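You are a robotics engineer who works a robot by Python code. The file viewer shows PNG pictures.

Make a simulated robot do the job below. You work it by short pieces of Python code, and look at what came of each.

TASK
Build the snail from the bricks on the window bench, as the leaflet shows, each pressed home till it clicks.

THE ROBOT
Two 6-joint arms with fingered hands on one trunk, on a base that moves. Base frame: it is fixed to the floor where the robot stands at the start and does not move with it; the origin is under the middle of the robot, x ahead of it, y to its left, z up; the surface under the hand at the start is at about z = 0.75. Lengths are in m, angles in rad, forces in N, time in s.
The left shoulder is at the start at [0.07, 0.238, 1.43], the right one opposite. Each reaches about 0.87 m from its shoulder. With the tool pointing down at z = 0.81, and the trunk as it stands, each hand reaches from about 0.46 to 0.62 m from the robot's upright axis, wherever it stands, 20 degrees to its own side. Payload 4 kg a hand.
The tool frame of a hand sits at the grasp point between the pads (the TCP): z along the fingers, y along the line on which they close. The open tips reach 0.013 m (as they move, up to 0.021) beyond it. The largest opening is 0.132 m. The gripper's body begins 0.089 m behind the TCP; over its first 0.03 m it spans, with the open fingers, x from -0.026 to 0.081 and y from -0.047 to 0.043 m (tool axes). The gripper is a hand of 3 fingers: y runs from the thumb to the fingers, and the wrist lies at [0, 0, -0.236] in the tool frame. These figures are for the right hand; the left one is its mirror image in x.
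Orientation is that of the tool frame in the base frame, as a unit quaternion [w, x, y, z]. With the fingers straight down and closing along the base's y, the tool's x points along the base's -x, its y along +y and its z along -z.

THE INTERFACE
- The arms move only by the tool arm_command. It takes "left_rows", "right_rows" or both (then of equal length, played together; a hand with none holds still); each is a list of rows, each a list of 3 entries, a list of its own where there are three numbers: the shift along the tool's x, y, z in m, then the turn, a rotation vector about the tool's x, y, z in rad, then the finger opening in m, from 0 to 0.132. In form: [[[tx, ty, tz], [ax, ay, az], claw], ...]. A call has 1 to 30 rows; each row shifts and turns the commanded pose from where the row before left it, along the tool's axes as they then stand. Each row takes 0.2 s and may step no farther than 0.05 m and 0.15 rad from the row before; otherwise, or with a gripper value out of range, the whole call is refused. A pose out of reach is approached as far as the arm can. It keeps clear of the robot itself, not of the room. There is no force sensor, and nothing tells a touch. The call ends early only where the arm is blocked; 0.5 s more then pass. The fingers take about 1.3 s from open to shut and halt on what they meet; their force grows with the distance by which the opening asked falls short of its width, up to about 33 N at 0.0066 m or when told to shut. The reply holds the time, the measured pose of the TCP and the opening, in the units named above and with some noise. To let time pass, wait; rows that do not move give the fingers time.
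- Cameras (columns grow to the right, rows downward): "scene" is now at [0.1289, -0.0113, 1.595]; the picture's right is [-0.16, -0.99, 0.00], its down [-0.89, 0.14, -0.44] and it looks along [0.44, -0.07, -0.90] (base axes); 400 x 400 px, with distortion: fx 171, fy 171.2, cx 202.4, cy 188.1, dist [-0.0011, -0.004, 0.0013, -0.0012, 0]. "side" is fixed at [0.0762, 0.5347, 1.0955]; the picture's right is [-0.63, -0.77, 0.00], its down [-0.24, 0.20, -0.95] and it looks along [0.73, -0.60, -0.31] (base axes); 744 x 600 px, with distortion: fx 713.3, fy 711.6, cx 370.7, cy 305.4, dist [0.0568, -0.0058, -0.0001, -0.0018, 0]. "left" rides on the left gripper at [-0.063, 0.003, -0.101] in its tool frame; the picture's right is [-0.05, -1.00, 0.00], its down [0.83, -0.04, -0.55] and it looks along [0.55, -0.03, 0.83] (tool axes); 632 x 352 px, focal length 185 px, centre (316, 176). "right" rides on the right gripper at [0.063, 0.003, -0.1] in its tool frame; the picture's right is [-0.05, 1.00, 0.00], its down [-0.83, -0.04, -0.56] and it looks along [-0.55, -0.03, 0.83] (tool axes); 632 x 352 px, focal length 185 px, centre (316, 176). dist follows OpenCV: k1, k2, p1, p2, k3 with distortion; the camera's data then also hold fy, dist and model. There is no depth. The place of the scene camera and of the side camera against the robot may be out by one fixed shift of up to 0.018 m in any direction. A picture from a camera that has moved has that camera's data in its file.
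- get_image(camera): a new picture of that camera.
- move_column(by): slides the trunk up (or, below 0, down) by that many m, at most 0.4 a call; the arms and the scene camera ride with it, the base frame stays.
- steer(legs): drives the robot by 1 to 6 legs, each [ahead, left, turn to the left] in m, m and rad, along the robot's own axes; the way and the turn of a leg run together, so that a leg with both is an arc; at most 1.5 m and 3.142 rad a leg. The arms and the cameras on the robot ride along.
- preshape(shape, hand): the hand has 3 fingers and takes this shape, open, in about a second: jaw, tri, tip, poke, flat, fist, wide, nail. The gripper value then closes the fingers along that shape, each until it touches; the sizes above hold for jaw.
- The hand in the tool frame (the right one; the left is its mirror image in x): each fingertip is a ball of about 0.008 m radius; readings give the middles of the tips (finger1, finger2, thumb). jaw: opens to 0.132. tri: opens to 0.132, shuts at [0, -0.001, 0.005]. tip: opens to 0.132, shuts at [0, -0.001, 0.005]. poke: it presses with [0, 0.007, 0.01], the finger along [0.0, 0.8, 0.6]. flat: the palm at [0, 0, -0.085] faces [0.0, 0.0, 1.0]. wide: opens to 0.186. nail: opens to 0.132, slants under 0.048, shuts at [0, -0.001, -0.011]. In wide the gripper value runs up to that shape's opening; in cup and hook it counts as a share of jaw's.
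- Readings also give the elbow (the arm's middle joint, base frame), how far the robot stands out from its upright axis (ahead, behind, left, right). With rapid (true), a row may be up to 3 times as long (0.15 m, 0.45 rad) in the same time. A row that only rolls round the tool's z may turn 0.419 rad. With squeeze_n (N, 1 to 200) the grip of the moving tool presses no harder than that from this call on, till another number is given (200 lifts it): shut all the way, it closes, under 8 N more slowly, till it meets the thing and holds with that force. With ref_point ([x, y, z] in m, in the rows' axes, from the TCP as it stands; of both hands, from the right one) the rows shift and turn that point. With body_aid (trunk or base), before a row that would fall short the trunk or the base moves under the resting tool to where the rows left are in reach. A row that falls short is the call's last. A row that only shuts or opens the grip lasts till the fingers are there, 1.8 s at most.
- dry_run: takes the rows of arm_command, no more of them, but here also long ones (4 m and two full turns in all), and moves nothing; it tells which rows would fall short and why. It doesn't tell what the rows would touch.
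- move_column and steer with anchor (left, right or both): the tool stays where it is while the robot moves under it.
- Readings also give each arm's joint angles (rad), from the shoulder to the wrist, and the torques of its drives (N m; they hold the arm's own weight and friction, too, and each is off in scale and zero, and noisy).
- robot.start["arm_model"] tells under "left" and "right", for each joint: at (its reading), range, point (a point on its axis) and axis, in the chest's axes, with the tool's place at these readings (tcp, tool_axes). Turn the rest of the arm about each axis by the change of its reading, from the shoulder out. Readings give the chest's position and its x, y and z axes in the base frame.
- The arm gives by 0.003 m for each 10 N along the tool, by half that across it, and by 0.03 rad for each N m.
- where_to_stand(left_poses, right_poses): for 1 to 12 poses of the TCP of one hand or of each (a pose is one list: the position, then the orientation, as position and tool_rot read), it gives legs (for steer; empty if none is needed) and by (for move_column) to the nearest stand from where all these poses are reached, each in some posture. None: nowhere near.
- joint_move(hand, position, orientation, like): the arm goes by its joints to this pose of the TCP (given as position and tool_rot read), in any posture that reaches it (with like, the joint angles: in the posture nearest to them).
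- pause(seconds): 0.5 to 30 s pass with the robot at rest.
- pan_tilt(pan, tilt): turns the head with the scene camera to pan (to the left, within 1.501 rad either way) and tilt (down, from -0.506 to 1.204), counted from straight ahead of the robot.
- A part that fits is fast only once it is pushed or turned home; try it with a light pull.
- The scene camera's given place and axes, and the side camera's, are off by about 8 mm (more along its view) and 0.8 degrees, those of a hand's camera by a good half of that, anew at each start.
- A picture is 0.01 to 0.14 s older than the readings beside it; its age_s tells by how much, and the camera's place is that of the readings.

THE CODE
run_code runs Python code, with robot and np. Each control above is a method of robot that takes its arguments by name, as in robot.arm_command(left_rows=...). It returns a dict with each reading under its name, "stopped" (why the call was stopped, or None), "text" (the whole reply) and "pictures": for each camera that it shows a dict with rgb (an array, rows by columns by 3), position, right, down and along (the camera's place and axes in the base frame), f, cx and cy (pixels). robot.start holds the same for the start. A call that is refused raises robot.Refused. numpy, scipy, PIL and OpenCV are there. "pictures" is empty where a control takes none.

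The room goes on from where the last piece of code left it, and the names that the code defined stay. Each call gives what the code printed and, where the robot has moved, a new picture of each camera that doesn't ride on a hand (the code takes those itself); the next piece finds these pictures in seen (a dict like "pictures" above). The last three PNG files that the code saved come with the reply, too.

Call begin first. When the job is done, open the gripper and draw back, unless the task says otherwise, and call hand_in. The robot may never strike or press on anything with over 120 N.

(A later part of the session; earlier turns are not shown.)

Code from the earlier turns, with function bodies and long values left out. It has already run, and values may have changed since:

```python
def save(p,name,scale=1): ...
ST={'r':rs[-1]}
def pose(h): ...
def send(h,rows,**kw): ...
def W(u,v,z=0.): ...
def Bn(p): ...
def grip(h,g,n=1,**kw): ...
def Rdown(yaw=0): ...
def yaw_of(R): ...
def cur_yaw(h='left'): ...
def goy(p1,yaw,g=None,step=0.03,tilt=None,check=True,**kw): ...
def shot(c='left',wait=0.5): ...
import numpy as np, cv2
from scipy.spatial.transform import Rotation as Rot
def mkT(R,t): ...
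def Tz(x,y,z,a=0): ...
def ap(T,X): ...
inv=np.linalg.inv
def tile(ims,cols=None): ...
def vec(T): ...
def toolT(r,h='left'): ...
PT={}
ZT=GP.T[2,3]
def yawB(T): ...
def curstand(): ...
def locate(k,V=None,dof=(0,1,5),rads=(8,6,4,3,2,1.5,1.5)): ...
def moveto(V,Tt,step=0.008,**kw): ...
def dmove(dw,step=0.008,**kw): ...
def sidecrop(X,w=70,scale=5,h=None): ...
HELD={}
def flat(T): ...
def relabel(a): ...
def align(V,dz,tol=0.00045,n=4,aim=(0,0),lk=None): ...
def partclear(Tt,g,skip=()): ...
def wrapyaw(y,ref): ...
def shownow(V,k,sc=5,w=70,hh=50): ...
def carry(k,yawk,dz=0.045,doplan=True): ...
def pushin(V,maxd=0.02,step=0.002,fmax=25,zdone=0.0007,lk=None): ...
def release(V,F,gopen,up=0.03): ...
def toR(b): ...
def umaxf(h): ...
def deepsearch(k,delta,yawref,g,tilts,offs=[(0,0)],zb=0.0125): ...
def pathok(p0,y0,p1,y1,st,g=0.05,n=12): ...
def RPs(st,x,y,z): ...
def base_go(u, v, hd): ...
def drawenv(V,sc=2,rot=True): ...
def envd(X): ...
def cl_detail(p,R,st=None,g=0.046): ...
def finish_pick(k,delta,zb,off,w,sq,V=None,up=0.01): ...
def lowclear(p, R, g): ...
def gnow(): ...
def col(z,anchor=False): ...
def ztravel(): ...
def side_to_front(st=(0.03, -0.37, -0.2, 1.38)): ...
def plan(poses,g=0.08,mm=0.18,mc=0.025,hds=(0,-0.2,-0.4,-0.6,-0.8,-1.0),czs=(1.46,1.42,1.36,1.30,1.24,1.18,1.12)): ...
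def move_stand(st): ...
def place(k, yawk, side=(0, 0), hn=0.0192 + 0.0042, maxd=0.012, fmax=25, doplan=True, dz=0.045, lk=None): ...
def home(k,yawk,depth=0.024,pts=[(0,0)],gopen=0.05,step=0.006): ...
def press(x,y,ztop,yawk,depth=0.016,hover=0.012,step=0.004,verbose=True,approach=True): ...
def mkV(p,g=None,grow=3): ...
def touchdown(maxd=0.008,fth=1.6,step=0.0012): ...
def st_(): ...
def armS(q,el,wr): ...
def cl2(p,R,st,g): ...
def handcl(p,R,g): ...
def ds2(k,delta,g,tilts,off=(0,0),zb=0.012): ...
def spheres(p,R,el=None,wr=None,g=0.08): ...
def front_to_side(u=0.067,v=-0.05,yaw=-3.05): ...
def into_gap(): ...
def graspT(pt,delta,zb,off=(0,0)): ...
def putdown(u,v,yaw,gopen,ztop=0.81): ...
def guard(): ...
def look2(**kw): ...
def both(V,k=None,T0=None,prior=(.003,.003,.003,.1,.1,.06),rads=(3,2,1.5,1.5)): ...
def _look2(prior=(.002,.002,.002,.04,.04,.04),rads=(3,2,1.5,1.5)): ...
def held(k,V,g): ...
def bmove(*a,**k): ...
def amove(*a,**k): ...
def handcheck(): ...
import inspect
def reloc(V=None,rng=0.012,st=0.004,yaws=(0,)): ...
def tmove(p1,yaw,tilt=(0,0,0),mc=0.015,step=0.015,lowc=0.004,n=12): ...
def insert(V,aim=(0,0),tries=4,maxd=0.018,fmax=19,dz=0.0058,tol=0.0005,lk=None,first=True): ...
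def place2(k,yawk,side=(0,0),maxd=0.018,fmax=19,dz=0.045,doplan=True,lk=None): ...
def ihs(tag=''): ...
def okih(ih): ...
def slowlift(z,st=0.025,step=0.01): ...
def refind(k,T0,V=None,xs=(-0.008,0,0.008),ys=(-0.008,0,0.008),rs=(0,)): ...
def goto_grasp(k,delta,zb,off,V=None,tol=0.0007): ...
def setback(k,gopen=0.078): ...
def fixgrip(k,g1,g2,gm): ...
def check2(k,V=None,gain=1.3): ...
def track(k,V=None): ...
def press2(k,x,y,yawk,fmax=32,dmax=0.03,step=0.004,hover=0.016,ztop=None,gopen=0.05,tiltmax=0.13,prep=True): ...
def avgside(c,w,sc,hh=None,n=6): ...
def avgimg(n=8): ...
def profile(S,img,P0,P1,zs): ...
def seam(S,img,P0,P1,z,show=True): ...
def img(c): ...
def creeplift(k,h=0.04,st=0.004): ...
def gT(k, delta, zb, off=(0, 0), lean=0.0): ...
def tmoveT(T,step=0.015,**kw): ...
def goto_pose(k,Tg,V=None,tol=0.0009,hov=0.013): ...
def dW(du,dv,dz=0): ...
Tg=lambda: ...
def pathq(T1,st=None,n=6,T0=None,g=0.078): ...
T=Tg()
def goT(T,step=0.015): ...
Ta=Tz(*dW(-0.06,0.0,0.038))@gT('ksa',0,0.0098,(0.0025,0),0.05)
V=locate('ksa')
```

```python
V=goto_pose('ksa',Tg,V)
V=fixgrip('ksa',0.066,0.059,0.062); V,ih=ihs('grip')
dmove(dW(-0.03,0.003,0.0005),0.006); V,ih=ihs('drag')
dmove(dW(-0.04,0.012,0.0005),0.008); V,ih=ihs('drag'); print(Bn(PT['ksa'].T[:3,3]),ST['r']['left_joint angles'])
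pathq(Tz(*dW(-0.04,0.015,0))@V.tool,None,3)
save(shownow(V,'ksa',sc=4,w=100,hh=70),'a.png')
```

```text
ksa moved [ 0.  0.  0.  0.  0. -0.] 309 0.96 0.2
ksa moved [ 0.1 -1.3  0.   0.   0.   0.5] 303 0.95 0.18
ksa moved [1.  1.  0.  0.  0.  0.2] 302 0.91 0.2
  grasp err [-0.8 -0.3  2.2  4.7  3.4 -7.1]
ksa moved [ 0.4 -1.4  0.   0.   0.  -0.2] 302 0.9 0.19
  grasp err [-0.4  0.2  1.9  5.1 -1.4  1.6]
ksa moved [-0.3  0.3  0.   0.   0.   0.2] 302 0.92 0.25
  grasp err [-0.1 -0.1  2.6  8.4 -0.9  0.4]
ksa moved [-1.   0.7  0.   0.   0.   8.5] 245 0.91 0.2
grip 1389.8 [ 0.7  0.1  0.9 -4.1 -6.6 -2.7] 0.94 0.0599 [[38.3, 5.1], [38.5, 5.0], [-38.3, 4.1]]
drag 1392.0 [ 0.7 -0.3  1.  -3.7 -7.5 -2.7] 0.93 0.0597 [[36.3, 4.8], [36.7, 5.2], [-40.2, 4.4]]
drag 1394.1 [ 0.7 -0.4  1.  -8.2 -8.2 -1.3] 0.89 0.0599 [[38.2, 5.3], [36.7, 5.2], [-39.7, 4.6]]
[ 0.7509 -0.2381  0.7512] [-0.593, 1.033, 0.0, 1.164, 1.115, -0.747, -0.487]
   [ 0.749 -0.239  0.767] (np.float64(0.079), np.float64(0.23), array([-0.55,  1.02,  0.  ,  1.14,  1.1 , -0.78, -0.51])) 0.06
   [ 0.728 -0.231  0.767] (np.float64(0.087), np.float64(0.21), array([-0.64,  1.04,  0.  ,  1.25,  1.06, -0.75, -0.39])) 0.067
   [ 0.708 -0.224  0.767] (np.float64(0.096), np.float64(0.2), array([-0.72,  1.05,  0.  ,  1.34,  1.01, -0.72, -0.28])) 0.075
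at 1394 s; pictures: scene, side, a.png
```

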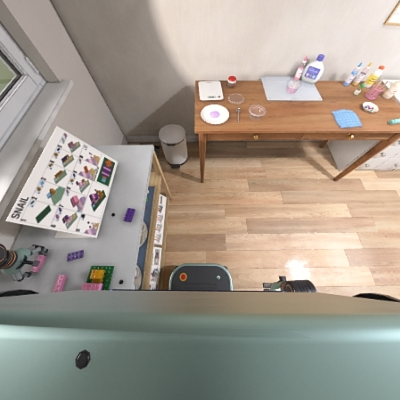

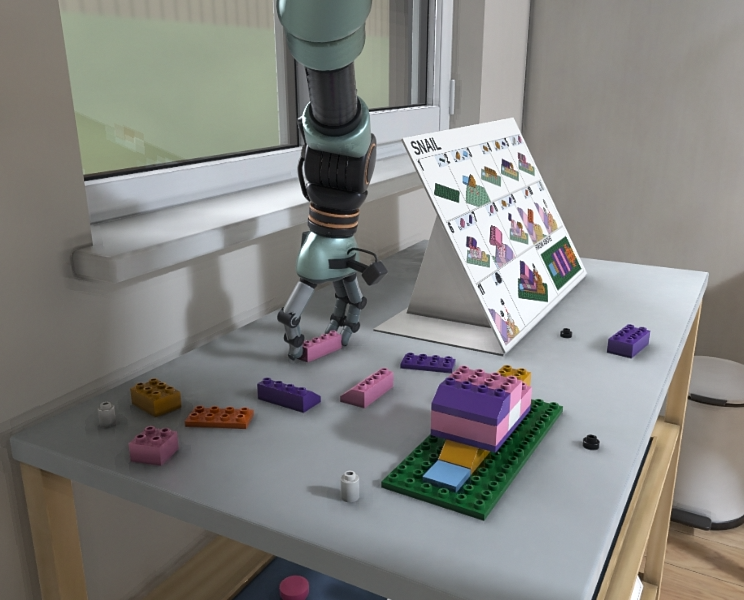

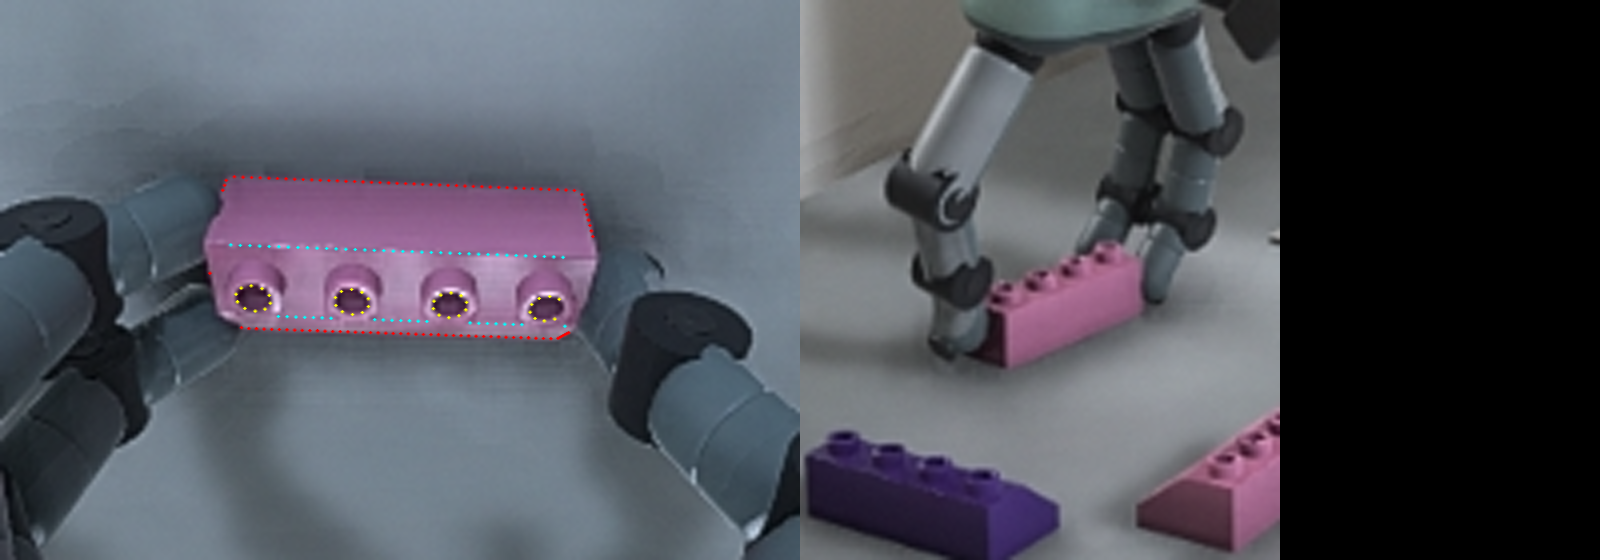

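```python
dmove(dW(-0.05,0.02,0.0003),0.008); V,ih=ihs('drag')
grip('left',0.076); HELD.clear(); dmove([0,0,0.036],0.008); V=refind('ksa',PT['ksa'].T,xs=(0,),ys=(0,))
print(Bn(PT['ksa'].T[:3,3]),yawB(PT['ksa'].T),partclear(graspT(PT['ksa'],0,0.009,(0.0025,0)),0.078,['ksa']))
print(ST['r']['left_joint angles'])
# stands for y3 and wrb, with the base farther back (v larger)
for k,dl,zb,off,g,dest in [('y3',np.pi,0.0108,(-0.006,0),0.042,(0.66,-0.03)),('wrb',-2.8,0.0108,(0,0),0.03,(0.66,0.03))]:
    for lean in (0.08,0.14):
        T=gT(k,dl,zb,off,lean); best=[]; c=Bn(T[:3,3])
        for v in (0.08,0.05,0.02,-0.01,-0.05):
          for cz in (1.45,1.43,1.41,1.39,1.37,1.35):
            st=[0.063,v,-1.57,cz]; r=[cl2(T[:3,3]+d,T[:3,:3],st,g) for d in (dW(0,0,0),dW(0,0,0.035),dW(dest[0]-c[0],dest[1]-c[1],0.035),dW(dest[0]-c[0],dest[1]-c[1],0))]
            if None in r: continue
            best.append((round(float(min(x[1] for x in r)),2),v,cz))
        best.sort(reverse=True); print(k,lean,best[:6])
```

```text
drag 1396.3 [ 0.7 -0.3  1.1 -5.2 -8.4 -1.7] 0.95 0.0598 [[38.2, 5.3], [36.7, 5.2], [-39.4, 3.4]]
[(0.92, array([ 0., -1.,  0.,  0.,  0., -4.]))]
ksa moved [-0.  -0.   0.   0.   0.   0.2] 318 0.93 0.15
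[ 0.7021 -0.2176  0.7508] 2.983632978928193 (0.0311, 'psb')
[-1.052, 1.354, 0.0, 1.525, 1.086, -0.525, 0.047]
y3 0.08 [(-0.02, 0.08, 1.41), (-0.03, 0.05, 1.41), (-0.1, 0.08, 1.39), (-0.11, 0.02, 1.41), (-0.22, 0.05, 1.39), (-0.31, 0.02, 1.39)]
y3 0.14 [(0.07, 0.08, 1.41), (-0.03, 0.05, 1.41), (-0.1, 0.08, 1.39), (-0.11, 0.02, 1.41), (-0.17, -0.01, 1.41), (-0.21, 0.05, 1.39)]
wrb 0.08 [(-0.31, 0.08, 1.39), (-0.64, -0.01, 1.37)]
wrb 0.14 [(-0.3, 0.08, 1.39), (-0.35, 0.05, 1.39), (-0.38, 0.02, 1.39), (-0.39, -0.01, 1.39), (-0.56, -0.05, 1.37), (-0.63, -0.01, 1.37)]
at 1400 s; pictures: scene, side
```

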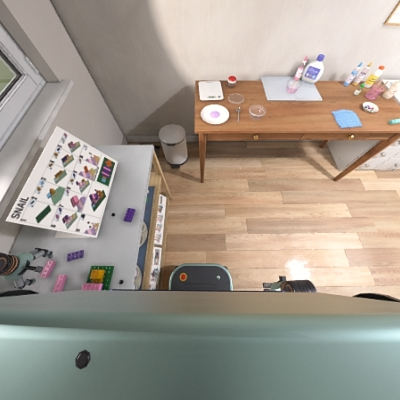

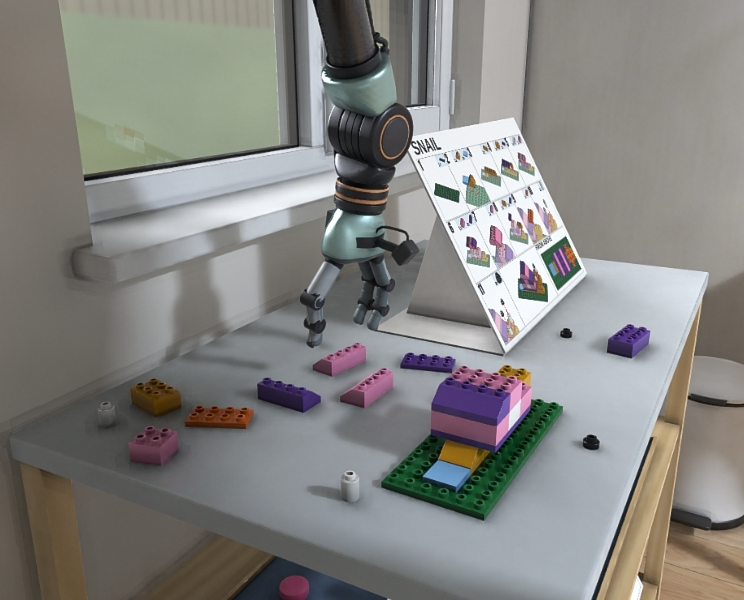

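```python
for k,dl,zb,off,g,dest in [('y3',np.pi,0.0108,(-0.006,0),0.042,(0.68,-0.03)),('wrb',-2.8,0.0108,(0,0),0.03,(0.68,0.0))]:
    for lean in (0.08,0.14):
        T=gT(k,dl,zb,off,lean); best=[]; c=Bn(T[:3,3])
        for hd in (-1.57,-1.4,-1.2,-1.0,-0.8):
         for v in (0.1,0.05,0.0,-0.05,-0.1,-0.15,-0.2):
          for cz in (1.43,1.39,1.35,1.31,1.27,1.23,1.19):
            st=[umaxf(hd)-0.008 if hd>-1.5 else 0.065,v,hd,cz]; r=[cl2(T[:3,3]+d,T[:3,:3],st,g) for d in (dW(0,0,0),dW(0,0,0.035),dW(dest[0]-c[0],dest[1]-c[1],0.035))]
            if None in r: continue
            best.append((round(float(min(x[1] for x in r)),2),round(float(min(x[0] for x in r)),3),hd,v,cz))
        best.sort(reverse=True); print(k,lean,best[:7])
```

```text
y3 0.08 [(0.32, 0.08, -1.0, 0.05, 1.23), (0.28, 0.079, -0.8, -0.05, 1.19), (0.26, 0.081, -0.8, -0.05, 1.23), (0.26, 0.08, -1.0, 0.1, 1.23), (0.25, 0.082, -1.0, 0.05, 1.27), (0.24, 0.081, -0.8, -0.1, 1.23), (0.23, 0.082, -1.2, 0.1, 1.31)]
y3 0.14 [(0.34, 0.089, -0.8, -0.05, 1.23), (0.33, 0.088, -0.8, -0.05, 1.19), (0.32, 0.09, -1.0, 0.05, 1.27), (0.32, 0.088, -1.0, 0.1, 1.23), (0.32, 0.088, -1.0, 0.05, 1.23), (0.28, 0.09, -0.8, 0.0, 1.23), (0.27, 0.091, -0.8, -0.1, 1.27)]
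wrb 0.08 [(0.3, 0.077, -1.0, 0.1, 1.19), (0.25, 0.078, -1.0, 0.1, 1.23), (0.23, 0.079, -0.8, 0.0, 1.19), (0.23, 0.079, -0.8, -0.05, 1.19), (0.2, 0.078, -1.0, 0.05, 1.27), (0.17, 0.08, -0.8, -0.05, 1.23), (0.17, 0.078, -1.0, 0.05, 1.23)]
wrb 0.14 [(0.33, 0.092, -1.0, 0.1, 1.23), (0.32, 0.091, -1.0, 0.1, 1.19), (0.29, 0.092, -1.0, 0.05, 1.27), (0.27, 0.092, -0.8, -0.05, 1.23), (0.27, 0.091, -0.8, 0.0, 1.19), (0.23, 0.093, -0.8, 0.0, 1.23), (0.22, 0.092, -1.0, 0.1, 1.27)]
at 1400 s; pictures: none, as the robot has not moved
```

```python
print('side cam',Bn(np.array([0.0762,0.5347,1.0955])))
col(1.44); print(curstand(),Bn(pose('left')[0]))
grip('left',0.042); bmove(0.008,-0.05)
goy(RPs(curstand(),0.2,0.64,0.86),-3.05,step=0.015)
bmove(hd=-1.15); print(Bn(pose('left')[0]),Bn(np.array(ST['r']['left_elbow'])))
amove(W(0.66,-0.06,0.85),-2.9)
bmove(hd=-0.8); print(Bn(pose('left')[0]),Bn(np.array(ST['r']['left_elbow'])),cur_yaw())
amove(W(0.66,0.0,0.85),-3.2); col(1.33,True); print(curstand(),Bn(np.array(ST['r']['left_elbow'])),ST['r']['left_joint angles'])
```

```text
side cam [0.2573 0.4749 1.0955]
[ 0.0628 -0.047  -1.564   1.4392] [ 0.6982 -0.2176  0.8688]
base [ 0.007  -0.0555 -1.569 ]
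goy err [ 0.0037  0.0009 -0.0016] [ 0.002   0.0004 -0.0008]
base [ 0.0062 -0.052  -1.146 ]
[0.6766 0.0231 0.8578] [0.4974 0.1561 1.3189]
base [ 0.0138 -0.0546 -0.802 ]
[0.6243 0.1628 0.8468] [0.3863 0.2756 1.2593] -2.5523108078420393
[ 0.0138 -0.0546 -0.802   1.3283] [0.4201 0.2034 1.1146] [0.009, 0.831, 0.0, 1.538, 0.833, -1.562, -0.855]
at 1415 s; pictures: scene, side
```

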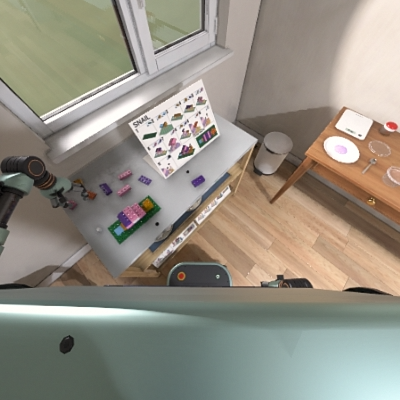

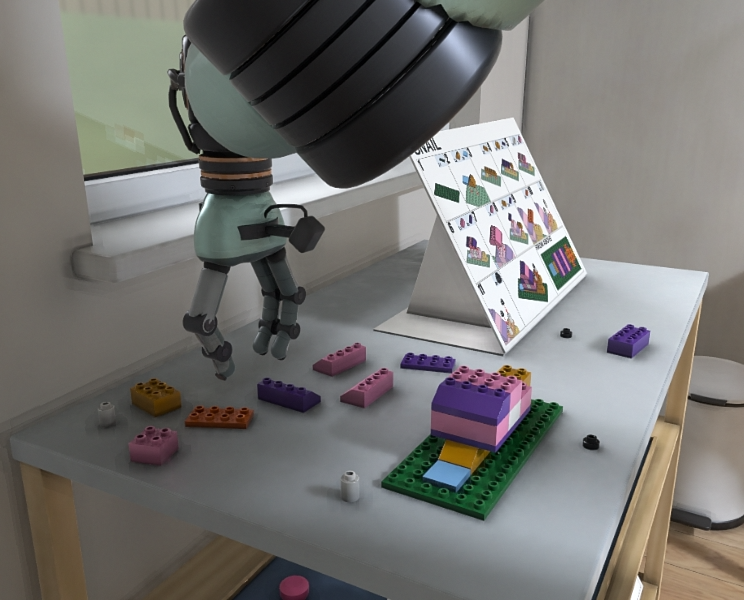

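```python
Tg=lambda:gT('y3',np.pi,0.0112,(-0.007,0),0.14)
tmoveT(Tz(*dW(-0.07,0,0.055))@Tg(),step=0.015); col(1.23,True); print(curstand(),Bn(pose('left')[0]))
V=locate('y3'); locate('wrb',V); locate('org',V); locate('sp3',V)
print(partclear(Tg(),0.042,['y3']))
tmoveT(Tz(0,0,0.04)@Tg(),step=0.012); V=goto_pose('y3',Tg,hov=0.018)
V=fixgrip('y3',0.034,0.0235,0.03); V=creeplift('y3',0.028)
save(shownow(V,'y3',sc=4,w=100,hh=70),'a.png')
```

```text
[ 0.0138 -0.0546 -0.802   1.233 ] [ 0.7375 -0.0251  0.8229]
y3 moved [ 1.   0.   0.   0.   0.  13.5] 257 0.9 0.15
Traceback (most recent call last):
  File "code165", line 3, in <module>
    V=locate('y3'); locate('wrb',V); locate('org',V); locate('sp3',V)
                    ~~~~~~^^^^^^^^^
  File "code37", line 36, in locate
    T,info=fit([V],[(pt,I4)],pt.T,dof=dof,occ=others(k),rads=rads,prior=[.01,.01,.003,1,1,.2])
           ~~~^^^^^^^^^^^^^^^^^^^^^^^^^^^^^^^^^^^^^^^^^^^^^^^^^^^^^^^^^^^^^^^^^^^^^^^^^^^^^^^^
ValueError: need at least one array to concatenate
at 1419 s; pictures: scene, side
```

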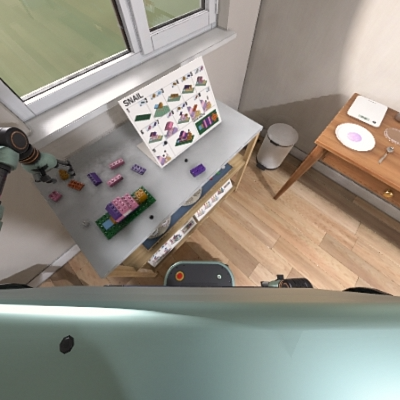

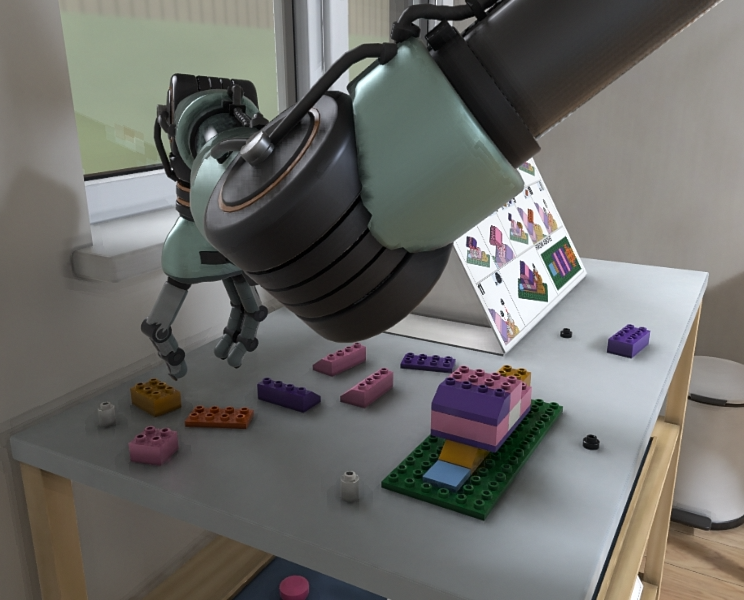

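```python
print(partclear(Tg(),0.042,['y3']),Bn(np.array(ST['r']['left_elbow'])))
tmoveT(Tz(0,0,0.04)@Tg(),step=0.012); V=goto_pose('y3',Tg,hov=0.018)
V=fixgrip('y3',0.034,0.0235,0.03); V=creeplift('y3',0.028)
save(shownow(V,'y3',sc=4,w=100,hh=70),'a.png')
```

```text
(0.0066, 'wrb') [0.4543 0.1716 1.0282]
y3 moved [ 1.  -0.   0.   0.   0.  -6.2] 269 0.95 0.17
y3 moved [-0.7 -0.5  0.   0.   0.   3.6] 266 0.95 0.18
y3 moved [-0.1 -0.3  0.   0.   0.  -1.1] 266 0.95 0.2
  grasp err [-0.5 -0.1  0.1  7.4  2.   0.1]
y3 moved [ 0.8 -0.7  0.   0.   0.   1.6] 218 0.86 0.3
h4 1429.6 [-1.2  0.6  1.3 42.2  6.5 11.4] 0.97 0.0293 [[22.2, 4.7], [20.2, 5.8], [-21.0, 3.0]]
h16 1431.8 [-1.3  0.8  1.4 45.2  5.8 13.6] 0.96 0.0289 [[22.2, 4.7], [20.2, 5.8], [-21.0, 3.0]]
h28 1434.1 [-1.2  1.4  1.  13.5 11.4  9. ] 0.95 0.0284 [[20.0, 5.0], [19.6, 4.6], [-21.8, 4.5]]
at 1434 s; pictures: scene, side, a.png
```

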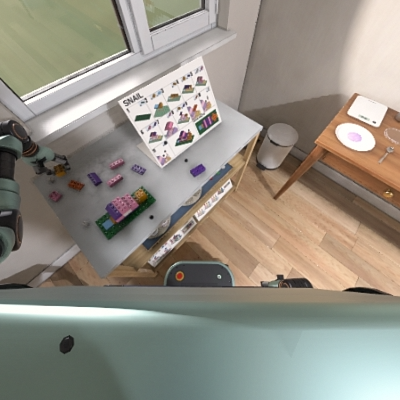

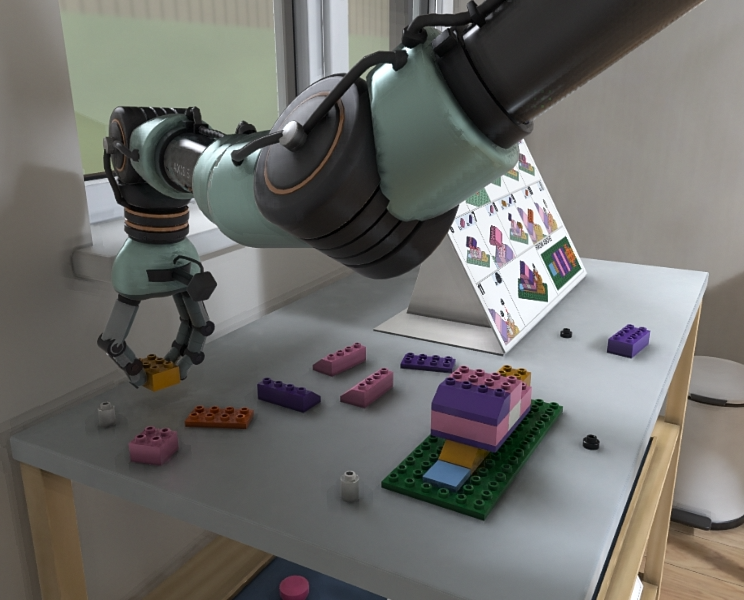

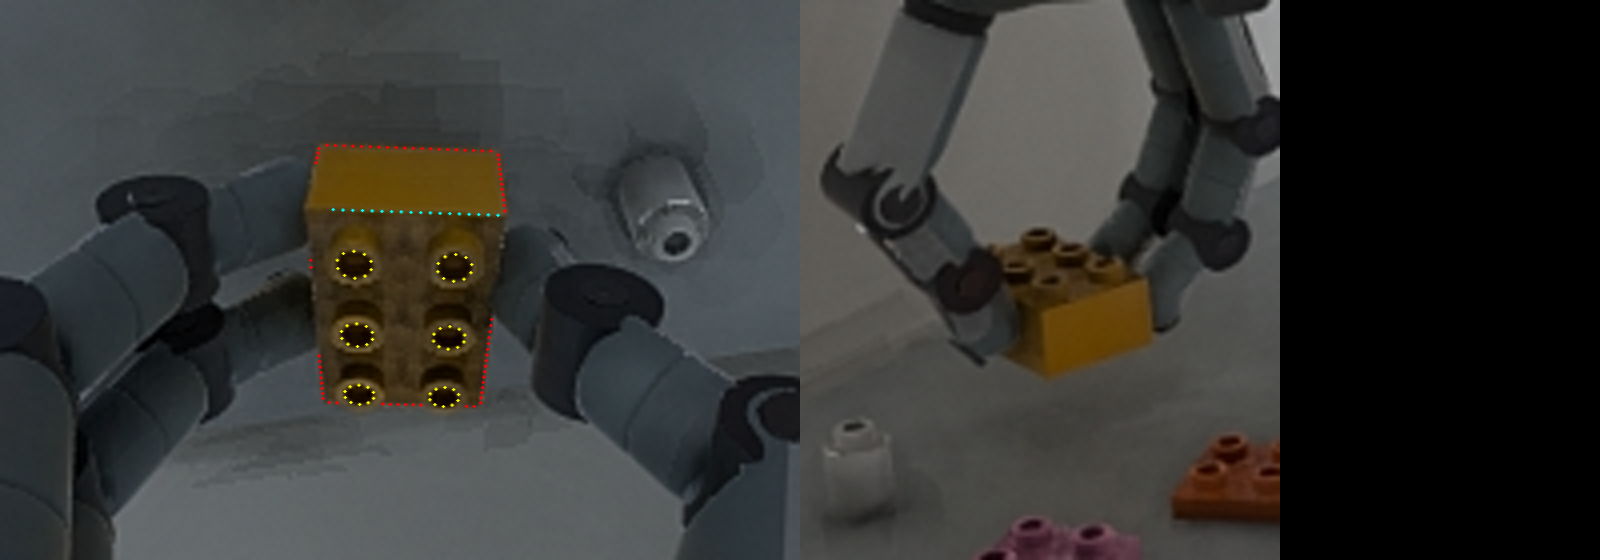

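```python
def ferry(k,u,v,gopen,step=0.008):
    pt=PT[k]; c=Bn(pt.T[:3,3]); p,R=pose('left'); T=mkT(R,p); d=dW(u-c[0],v-c[1],0)
    pathq(Tz(*d)@T,None,3,g=0.04); print('low',min(lowclear(p+d*s,R,gnow()) for s in np.linspace(0,1,12)))
    for i in range(3):
        dmove(d/3,step); V,ih=ihs('ferry')
        if ih[1]<0.6: raise RuntimeError('lost')
    Tf=flat(pt.T); Tf[2,3]=ZT+0.003; moveto(V,Tf@inv(HELD['T']),step=0.005); V,ih=ihs('low')
    touchdown(fth=1.5,maxd=0.006,step=0.0015)
    pt.T=flat(toolT(ST['r'])@HELD['T']); HELD.clear(); grip('left',gopen); dmove([0,0,0.04],0.008)
    V=refind(k,pt.T,xs=(0,),ys=(0,)); print(k,Bn(pt.T[:3,3]),yawB(pt.T)); return V
V=ferry('y3',0.635,-0.04,0.044)
save(V.p,'a.png',2)
```

```text
[ 0.808 -0.027  0.795] (np.float64(0.107), np.float64(0.41), array([ 0.54,  0.69,  0.  ,  0.98,  0.53, -1.5 , -1.35])) 0.023
   [ 0.719 -0.033  0.795] (np.float64(0.173), np.float64(0.42), array([ 0.18,  0.77,  0.  ,  1.49,  0.67, -1.58, -1.06])) 0.112
   [ 0.629 -0.04   0.795] (np.float64(0.249), np.float64(0.41), array([-0.08,  0.82,  0.  ,  1.84,  0.71, -1.6 , -0.8 ])) 0.202
low 0.01784293989591825
ferry 1436.6 [-1.4  1.5  1.2  7.3 13.9  8.2] 0.94 0.0284 [[20.0, 5.0], [19.6, 4.6], [-21.8, 4.5]]
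ferry 1439.1 [-1.2  1.6  1.1 11.3  9.4 10.9] 0.91 0.0277 [[20.0, 5.0], [19.6, 4.6], [-21.8, 4.5]]
ferry 1441.7 [-1.1  1.5  1.  10.1 13.6 11.4] 0.89 0.0281 [[21.3, 3.9], [20.5, 4.5], [-21.8, 4.5]]
low 1443.7 [-1.4  1.5  1.2  9.2 18.4  8.2] 0.89 0.0281 [[19.3, 3.0], [20.5, 4.5], [-21.8, 4.5]]
   touch 1.5 15.9 0.7
   touch 3.0 15.1 0.5
   touch 4.5 14.9 0.8
   touch 6.0 14.8 5.1
[(0.91, array([  0.,   2.,   0.,   0.,   0., -25.]))]
y3 moved [-0.  0.  0.  0.  0.  0.] 267 0.92 0.16
y3 [ 0.6361 -0.0388  0.7508] -0.23394325050288556
at 1452 s; pictures: scene, side, a.png
```

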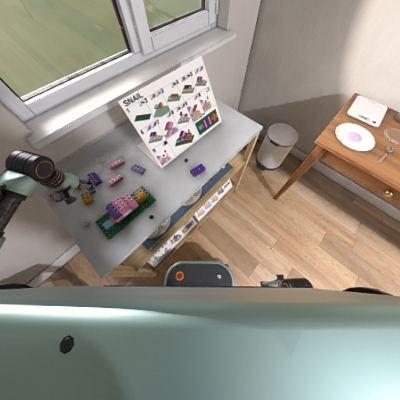

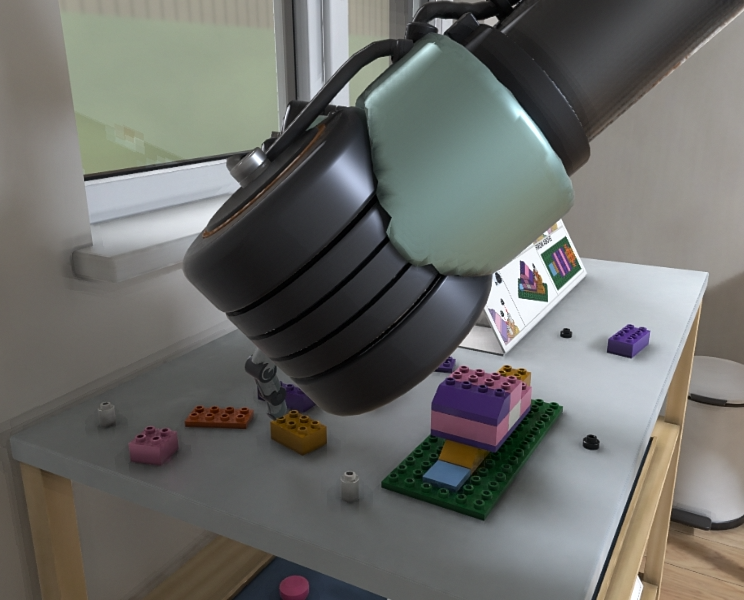

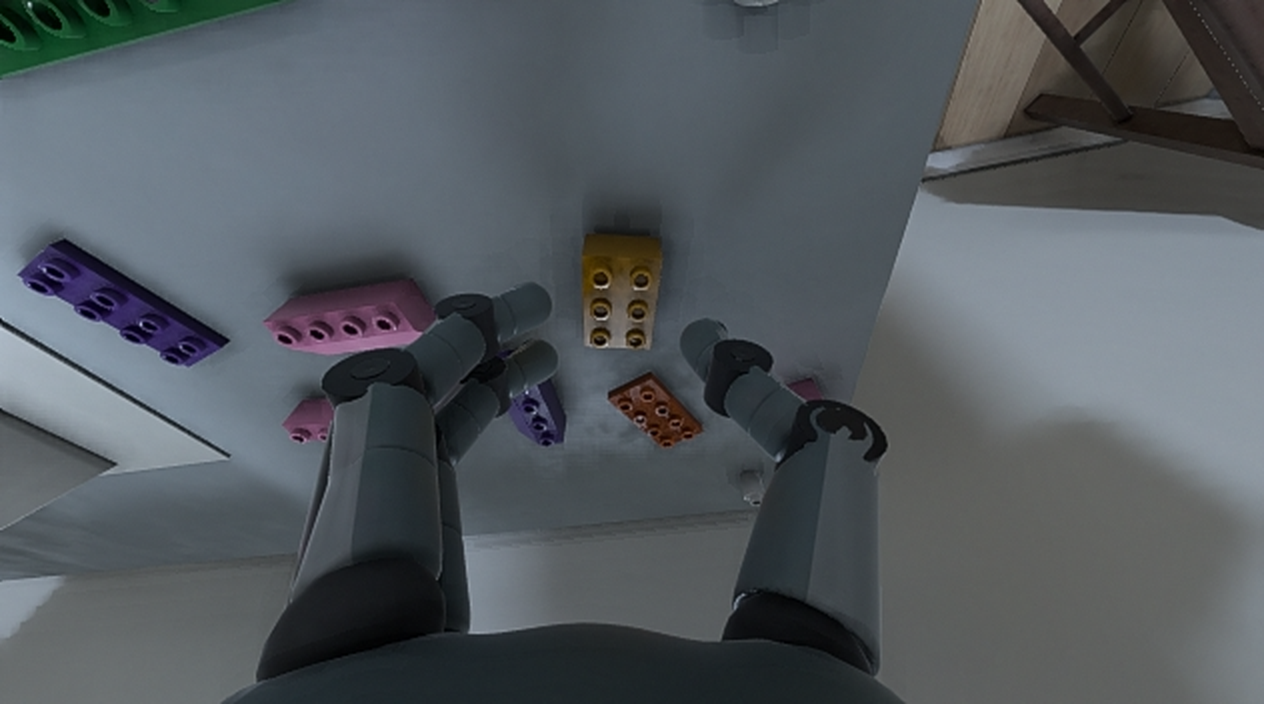

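```python
def rT(k,yaw,zb,lean=0.0,oy=0.0027,T=None):
    # grasp pose for a round part: tool yaw in the bench frame, part at tool y=+oy
    c=(PT[k].T if T is None else T)[:3,3]; R=Rot.from_rotvec(dW(0,1)*(-lean)).as_matrix()@Rdown(yaw)
    return mkT(R,c+[0,0,zb])@Tz(0,-oy,-0.0048)
grip('left',0.032)
Tg=lambda:rT('wrb',-3.1,0.0112,0.12)
print(partclear(Tg(),0.032,['wrb']),handcl(Tg()[:3,3],Tg()[:3,:3],0.032))
tmoveT(Tz(*dW(-0.06,-0.02,0.05))@Tg(),step=0.015); tmoveT(Tz(0,0,0.04)@Tg(),step=0.012)
V=goto_pose('wrb',Tg,hov=0.02,tol=0.0007)
grip('left',0.018,squeeze_n=200); grip('left',0.011); print(ST['r']['left_grip_width']); V=mkV(shot(),0.011); locate('wrb',V,rads=(3,2,1.5))
grip('left',0.0055); send('left',[[[0,0,0],[0,0,0],0.0055]]*2); print(ST['r']['left_grip_width'],ST['r']['left_fingertips'])
V=mkV(shot(),0.007); V=locate('wrb',V,rads=(3,2,1.5,1.5)); held('wrb',V,0.007); V,ih=ihs('grip'); print(vec(HELD['T'])*1000)
save(shownow(V,'wrb',sc=6,w=65,hh=45),'a.png')
```

```text
(0.0484, 'org') [0.3418 0.3992 0.0309 0.0571]
wrb moved [ 0.9 -0.7  0.   0.   0.  -0. ] 106 0.91 0.23
wrb moved [-0.1  0.9  0.   0.   0.  -0. ] 101 0.9 0.25
wrb moved [ 0.2 -0.8  0.   0.   0.  -0. ] 99 0.97 0.2
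  grasp err [ 1.  -0.1  1.2 -0.8  4.1 -0.3]
wrb moved [ 0.7  0.9  0.   0.   0.  -0. ] 99 0.91 0.17
  grasp err [ 0.9  0.5  1.2 -0.4  4.  -0. ]
wrb moved [-0.2 -0.3  0.   0.   0.  -0. ] 99 0.9 0.25
  grasp err [-0.4  0.2  0.4 -0.2 -7.6  0.7]
0.011
wrb moved [ 1.8 -0.9  0.   0.   0.  -0. ] 30 0.37 0.71
0.0074 [[-0.0117, 0.0093, 0.0043], [0.0122, 0.0101, 0.0049], [-0.0007, -0.01, 0.003]]
wrb moved [ 1.6 -0.2  0.   0.   0.  -0. ] 16 0.69 0.43
grip 1468.8 [ 0.   0.2 -0.   7.7 -6.9 -0. ] 0.67 0.0062 [[9.3, 4.3], [10.1, 4.9], [-10.0, 4.5]]
[   0.0721    4.4914   16.5335 3061.222   615.8808  183.3389]
at 1469 s; pictures: scene, side, a.png
```

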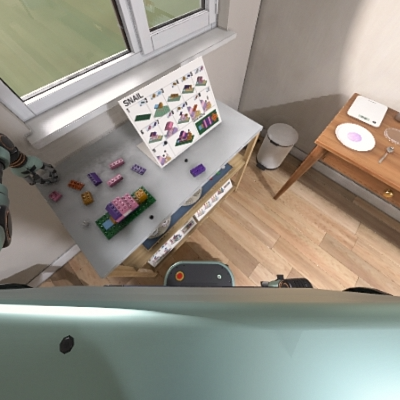

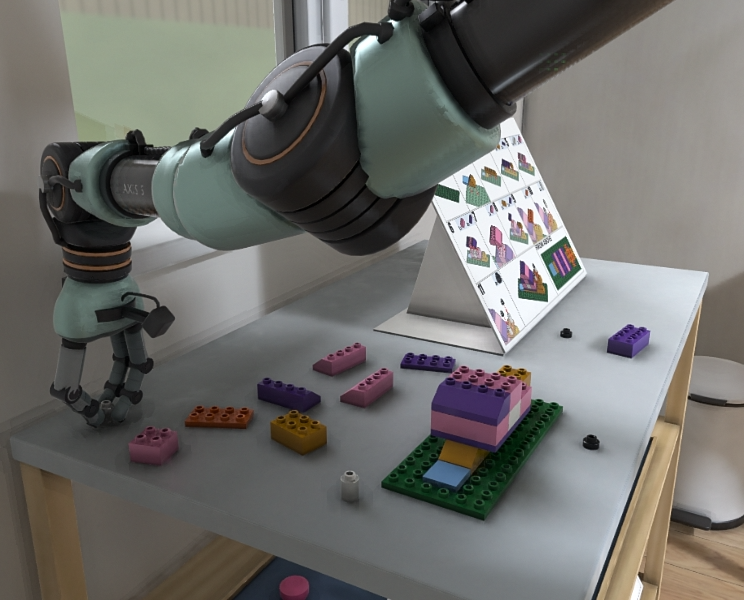

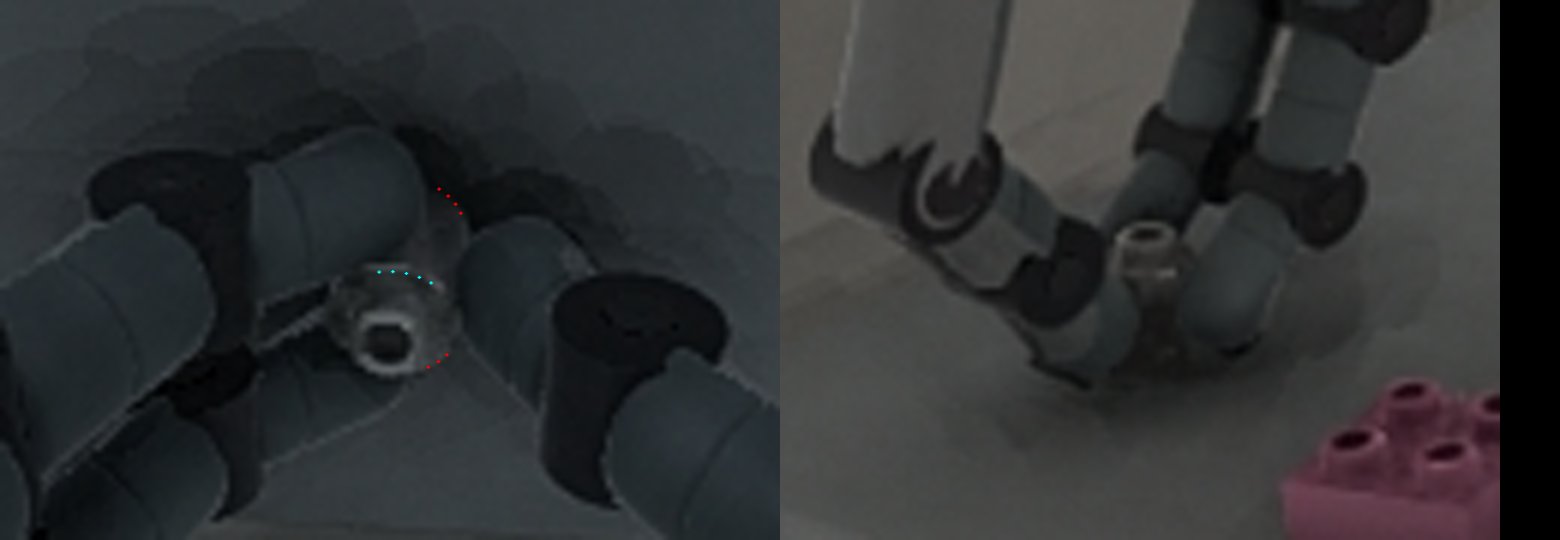

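```python
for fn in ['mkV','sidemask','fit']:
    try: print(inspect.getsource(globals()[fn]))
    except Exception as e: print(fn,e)
print(V.mask.shape,V.mask.dtype)
im=V.p['rgb'].copy(); im=np.clip(im*2.0,0,255).astype(np.uint8); im[V.mask>0,0]=200
save(im[110:250,220:420],'a.png',6)
```

```text
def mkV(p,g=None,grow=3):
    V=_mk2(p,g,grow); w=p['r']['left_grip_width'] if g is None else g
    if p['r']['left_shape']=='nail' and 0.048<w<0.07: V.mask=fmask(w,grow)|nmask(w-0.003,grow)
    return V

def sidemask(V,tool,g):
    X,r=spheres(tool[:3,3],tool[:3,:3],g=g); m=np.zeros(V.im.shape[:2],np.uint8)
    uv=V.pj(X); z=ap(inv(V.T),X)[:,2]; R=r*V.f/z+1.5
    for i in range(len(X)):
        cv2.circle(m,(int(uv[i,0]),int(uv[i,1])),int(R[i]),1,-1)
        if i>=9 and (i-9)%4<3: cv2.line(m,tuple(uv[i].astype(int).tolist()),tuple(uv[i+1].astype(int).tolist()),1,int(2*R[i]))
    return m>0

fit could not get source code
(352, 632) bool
at 1469 s; pictures: a.png
```

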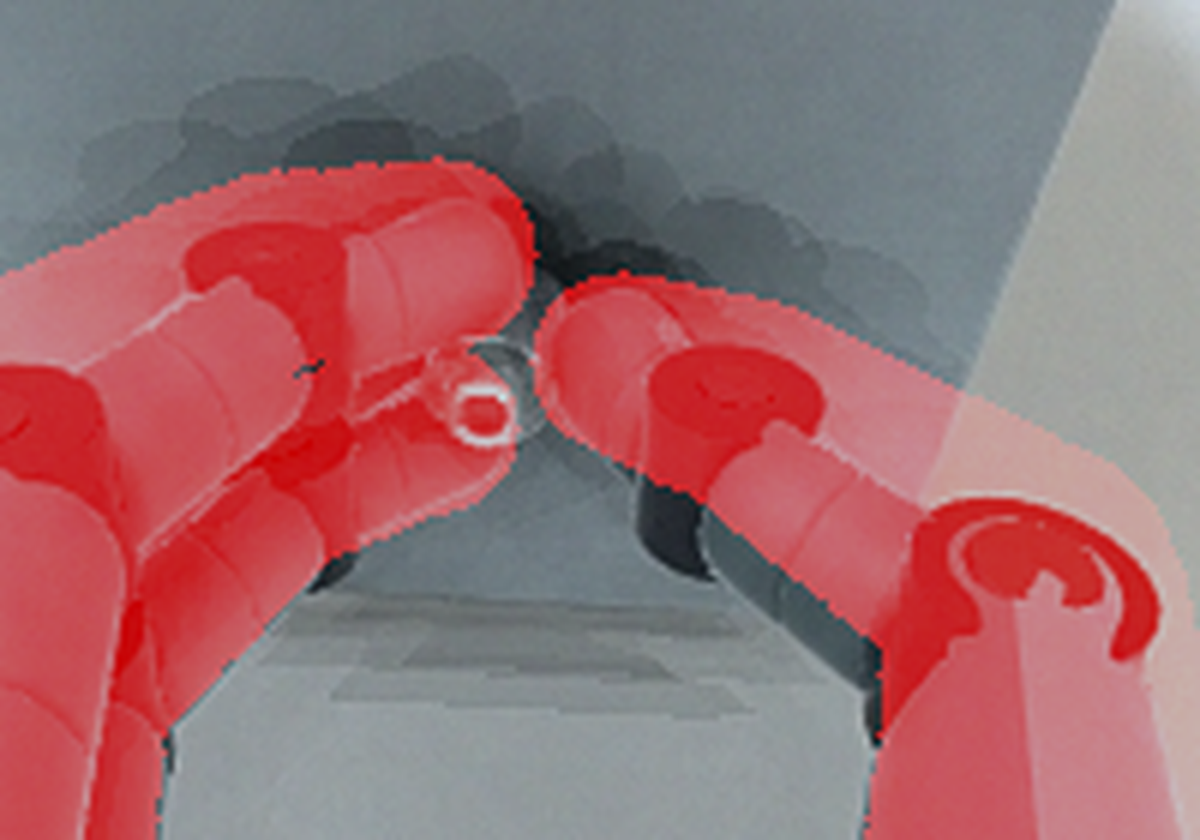

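```python
_mk3=mkV
def mkV(p,g=None,grow=3):
    V=_mk3(p,g,grow)
    if HELD and PT[HELD['k']].kind=='round':
        pt=PT[HELD['k']]; T=V.tool@HELD['T']; a=np.linspace(0,2*np.pi,24)
        X=np.r_[np.c_[0.0092*np.cos(a),0.0092*np.sin(a),np.full(24,pt.h)],np.c_[0.0065*np.cos(a),0.0065*np.sin(a),np.full(24,pt.h+0.0042)]]
        m=np.zeros(V.mask.shape,np.uint8); cv2.fillConvexPoly(m,cv2.convexHull(V.pj(ap(T,X)).round().astype(np.int32)),1); V.mask=V.mask&(m==0)
    return V
V=mkV(shot(),0.007); V=locate('wrb',V,rads=(3,2,1.5,1.5)); held('wrb',V,0.007); print(HELD['T'][:3,3]*1000)
V,ih=ihs('grip'); dmove([0,0,0.003],0.003); V,ih=ihs('3mm'); dmove([0,0,0.002],0.003); V,ih=ihs('5mm')
dmove(dW(-0.02,-0.015),0.008); V,ih=ihs('side')
im=shownow(V,'wrb',sc=7,w=55,hh=45); save(np.clip(im*1.8,0,255).astype(np.uint8),'a.png')
```

```text
wrb moved [-0.8 -0.5  0.   0.  -0.  -0. ] 63 0.89 0.28
[-0.8614  4.4618 16.317 ]
grip 1469.9 [  0.6   0.4   0.   20.  -12.4  -0. ] 0.79 0.0055 [[9.6, 3.9], [10.2, 5.0], [-10.0, 3.0]]
3mm 1471.1 [  0.2   0.6   0.3  52.1 -19.7   0.1] 0.8 0.0054 [[9.7, 5.0], [10.2, 4.8], [-11.8, 3.7]]
5mm 1472.3 [  0.2   0.5   0.1  32.8 -42.1  -0.8] 0.9 0.0034 [[9.7, 5.0], [11.4, 6.3], [-10.5, 4.7]]
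side 1474.0 [  0.2   0.6   0.3  47.9 -48.2  -0.6] 0.91 0.0044 [[9.7, 5.0], [11.4, 6.3], [-10.8, 4.6]]
at 1474 s; pictures: scene, side, a.png
```

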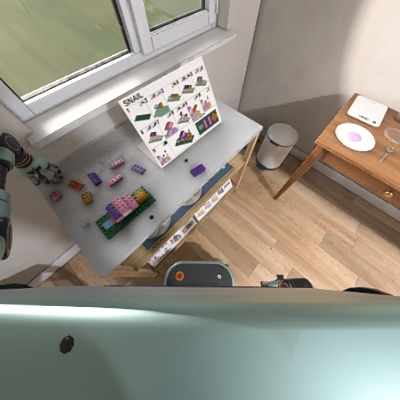

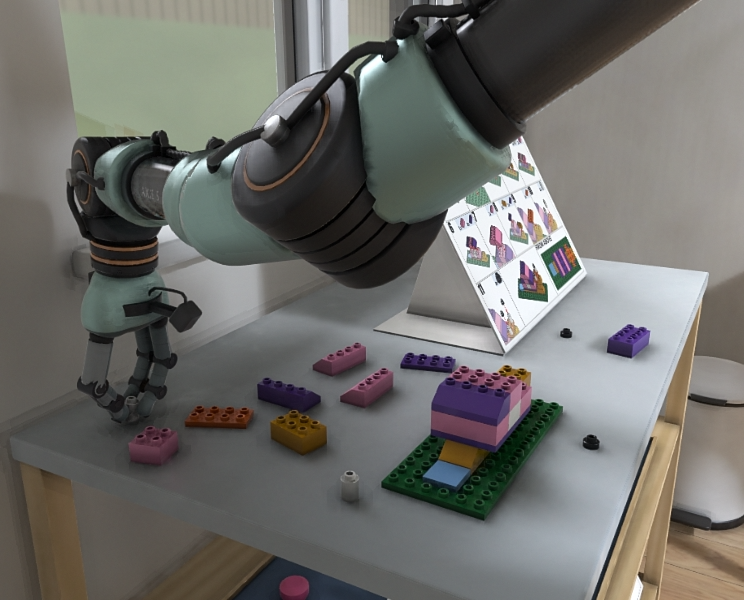

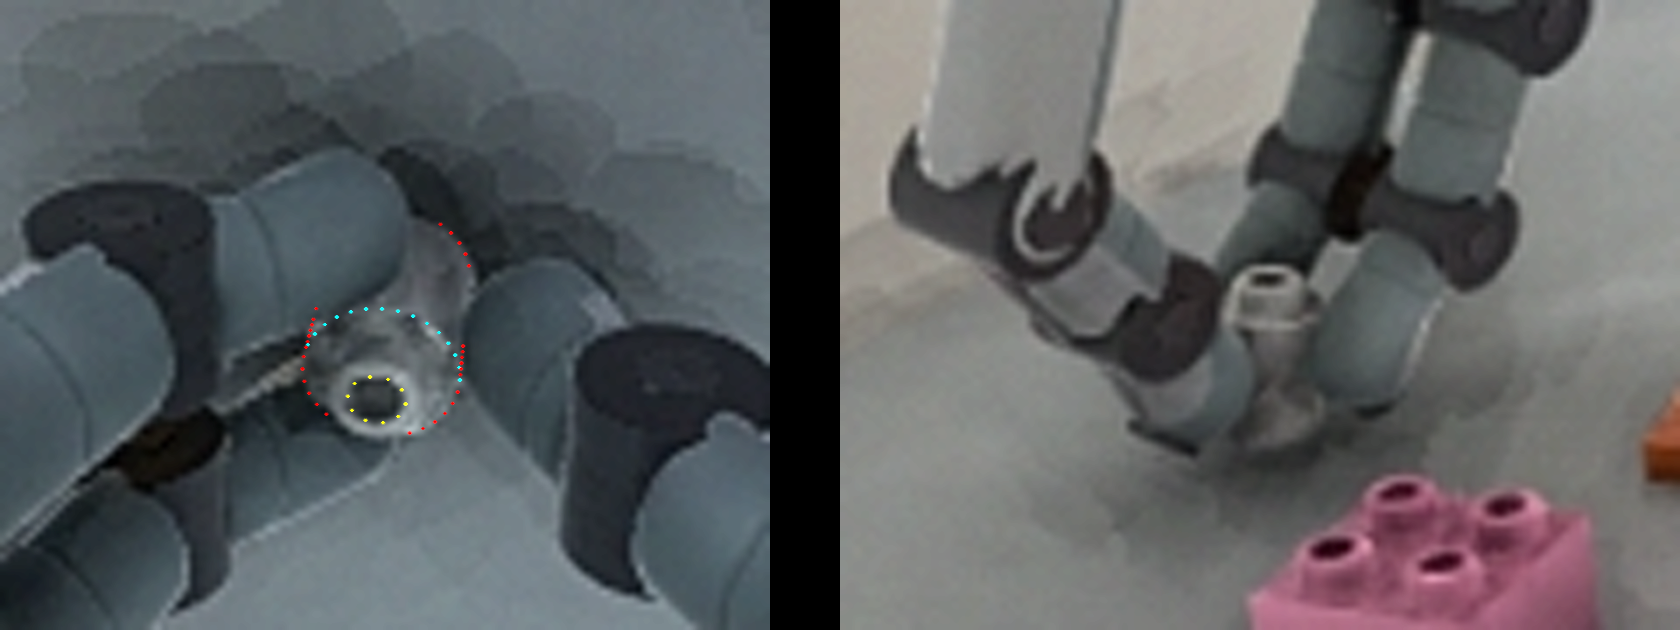

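```python
def okih(ih):
    if HELD and PT[HELD['k']].kind=='round': return ih[1]>0.6 and np.abs(ih[0][:3]).max()<3.2 and np.abs(ih[0][3:5]).max()<160
    return ih[1]>0.7 and np.abs(ih[0][:3]).max()<3.2 and np.abs(ih[0][3:]).max()<70
dmove(dW(-0.005,-0.025),0.008); V,ih=ihs('side')
V=creeplift('wrb',0.02)
c=Bn(PT['wrb'].T[:3,3]); print(c-[0,0,ZT]); p,R=pose('left'); d=dW(0.68-c[0],-0.002-c[1]); print('low',min(lowclear(p+d*s,R,gnow()) for s in np.linspace(0,1,12)))
for i in range(3):
    dmove(d/3,0.008); V,ih=ihs('ferry'); assert okih(ih)
V=ferry('wrb',0.615,0.035,0.03)
save(V.p,'a.png',2)
```

```text
side 1475.7 [  0.3   0.8   0.2  55.1 -50.6  -0.4] 0.88 0.0044 [[9.7, 5.0], [11.4, 6.3], [-10.8, 4.6]]
h4 1476.7 [  0.3   0.7   0.3  50.9 -54.9  -0.7] 0.85 0.0044 [[9.7, 5.0], [11.4, 6.3], [-10.8, 4.6]]
h16 1478.8 [  0.9   1.2  -0.3  57.8 -58.3  -0.5] 0.85 0.0044 [[9.7, 5.0], [11.4, 6.3], [-10.8, 4.6]]
h20 1479.9 [  1.2   1.4  -0.8  65.1 -58.   -0.2] 0.84 0.0044 [[9.7, 5.0], [11.4, 6.3], [-10.8, 4.6]]
[ 0.8038 -0.0116  0.0241]
low 0.013
ferry 1481.9 [  1.6   1.6  -1.4  74.9 -42.8   0.6] 0.81 0.0044 [[9.7, 5.0], [11.4, 6.3], [-10.8, 4.6]]
ferry 1484.0 [  2.    1.8  -2.   75.1 -32.    0.9] 0.85 0.0044 [[9.7, 5.0], [11.4, 6.3], [-10.8, 4.6]]
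ferry 1486.1 [  2.4   1.8  -2.8  70.2 -22.8   1.1] 0.85 0.0044 [[9.7, 5.0], [11.4, 6.3], [-10.8, 4.6]]
   [0.678 0.002 0.794] (np.float64(0.209), np.float64(0.29), array([-0.07,  0.96,  0.  ,  1.68,  0.86, -1.49, -0.63])) 0.154
   [0.644 0.021 0.794] (np.float64(0.242), np.float64(0.1), array([-0.29,  1.15,  0.  ,  1.82,  0.98, -1.33, -0.46])) 0.19
   [0.611 0.039 0.794] None 0.227
low 0.0145
ferry 1487.7 [  2.6   2.1  -3.2  76.1 -21.8   1.2] 0.82 0.0044 [[9.7, 5.0], [11.4, 6.3], [-10.8, 4.6]]
ferry 1489.3 [  2.8   2.1  -3.5  70.3 -19.4   1.2] 0.91 0.0044 [[9.7, 5.0], [11.4, 6.3], [-10.8, 4.6]]
ferry 1491.1 [  2.8   2.1  -3.6  70.6 -13.2   1.4] 0.88 0.0044 [[9.7, 5.0], [11.4, 6.3], [-10.8, 4.6]]
low 1492.7 [  3.    2.3  -3.9  65.7 -12.1   1.5] 0.89 0.0044 [[9.7, 5.0], [11.4, 6.3], [-12.1, 4.7]]
   touch 1.5 21.5 -0.5
   touch 3.0 18.8 0.2
   touch 4.5 19.2 1.6
[(0.38, array([-1., -4.,  0.,  0.,  0., -0.]))]
wrb moved [ 0.5 -3.2  0.   0.   0.  -0. ] 81 0.99 0.19
wrb [0.6164 0.0247 0.7508] -0.3549603346577497
at 1500 s; pictures: scene, side, a.png
```

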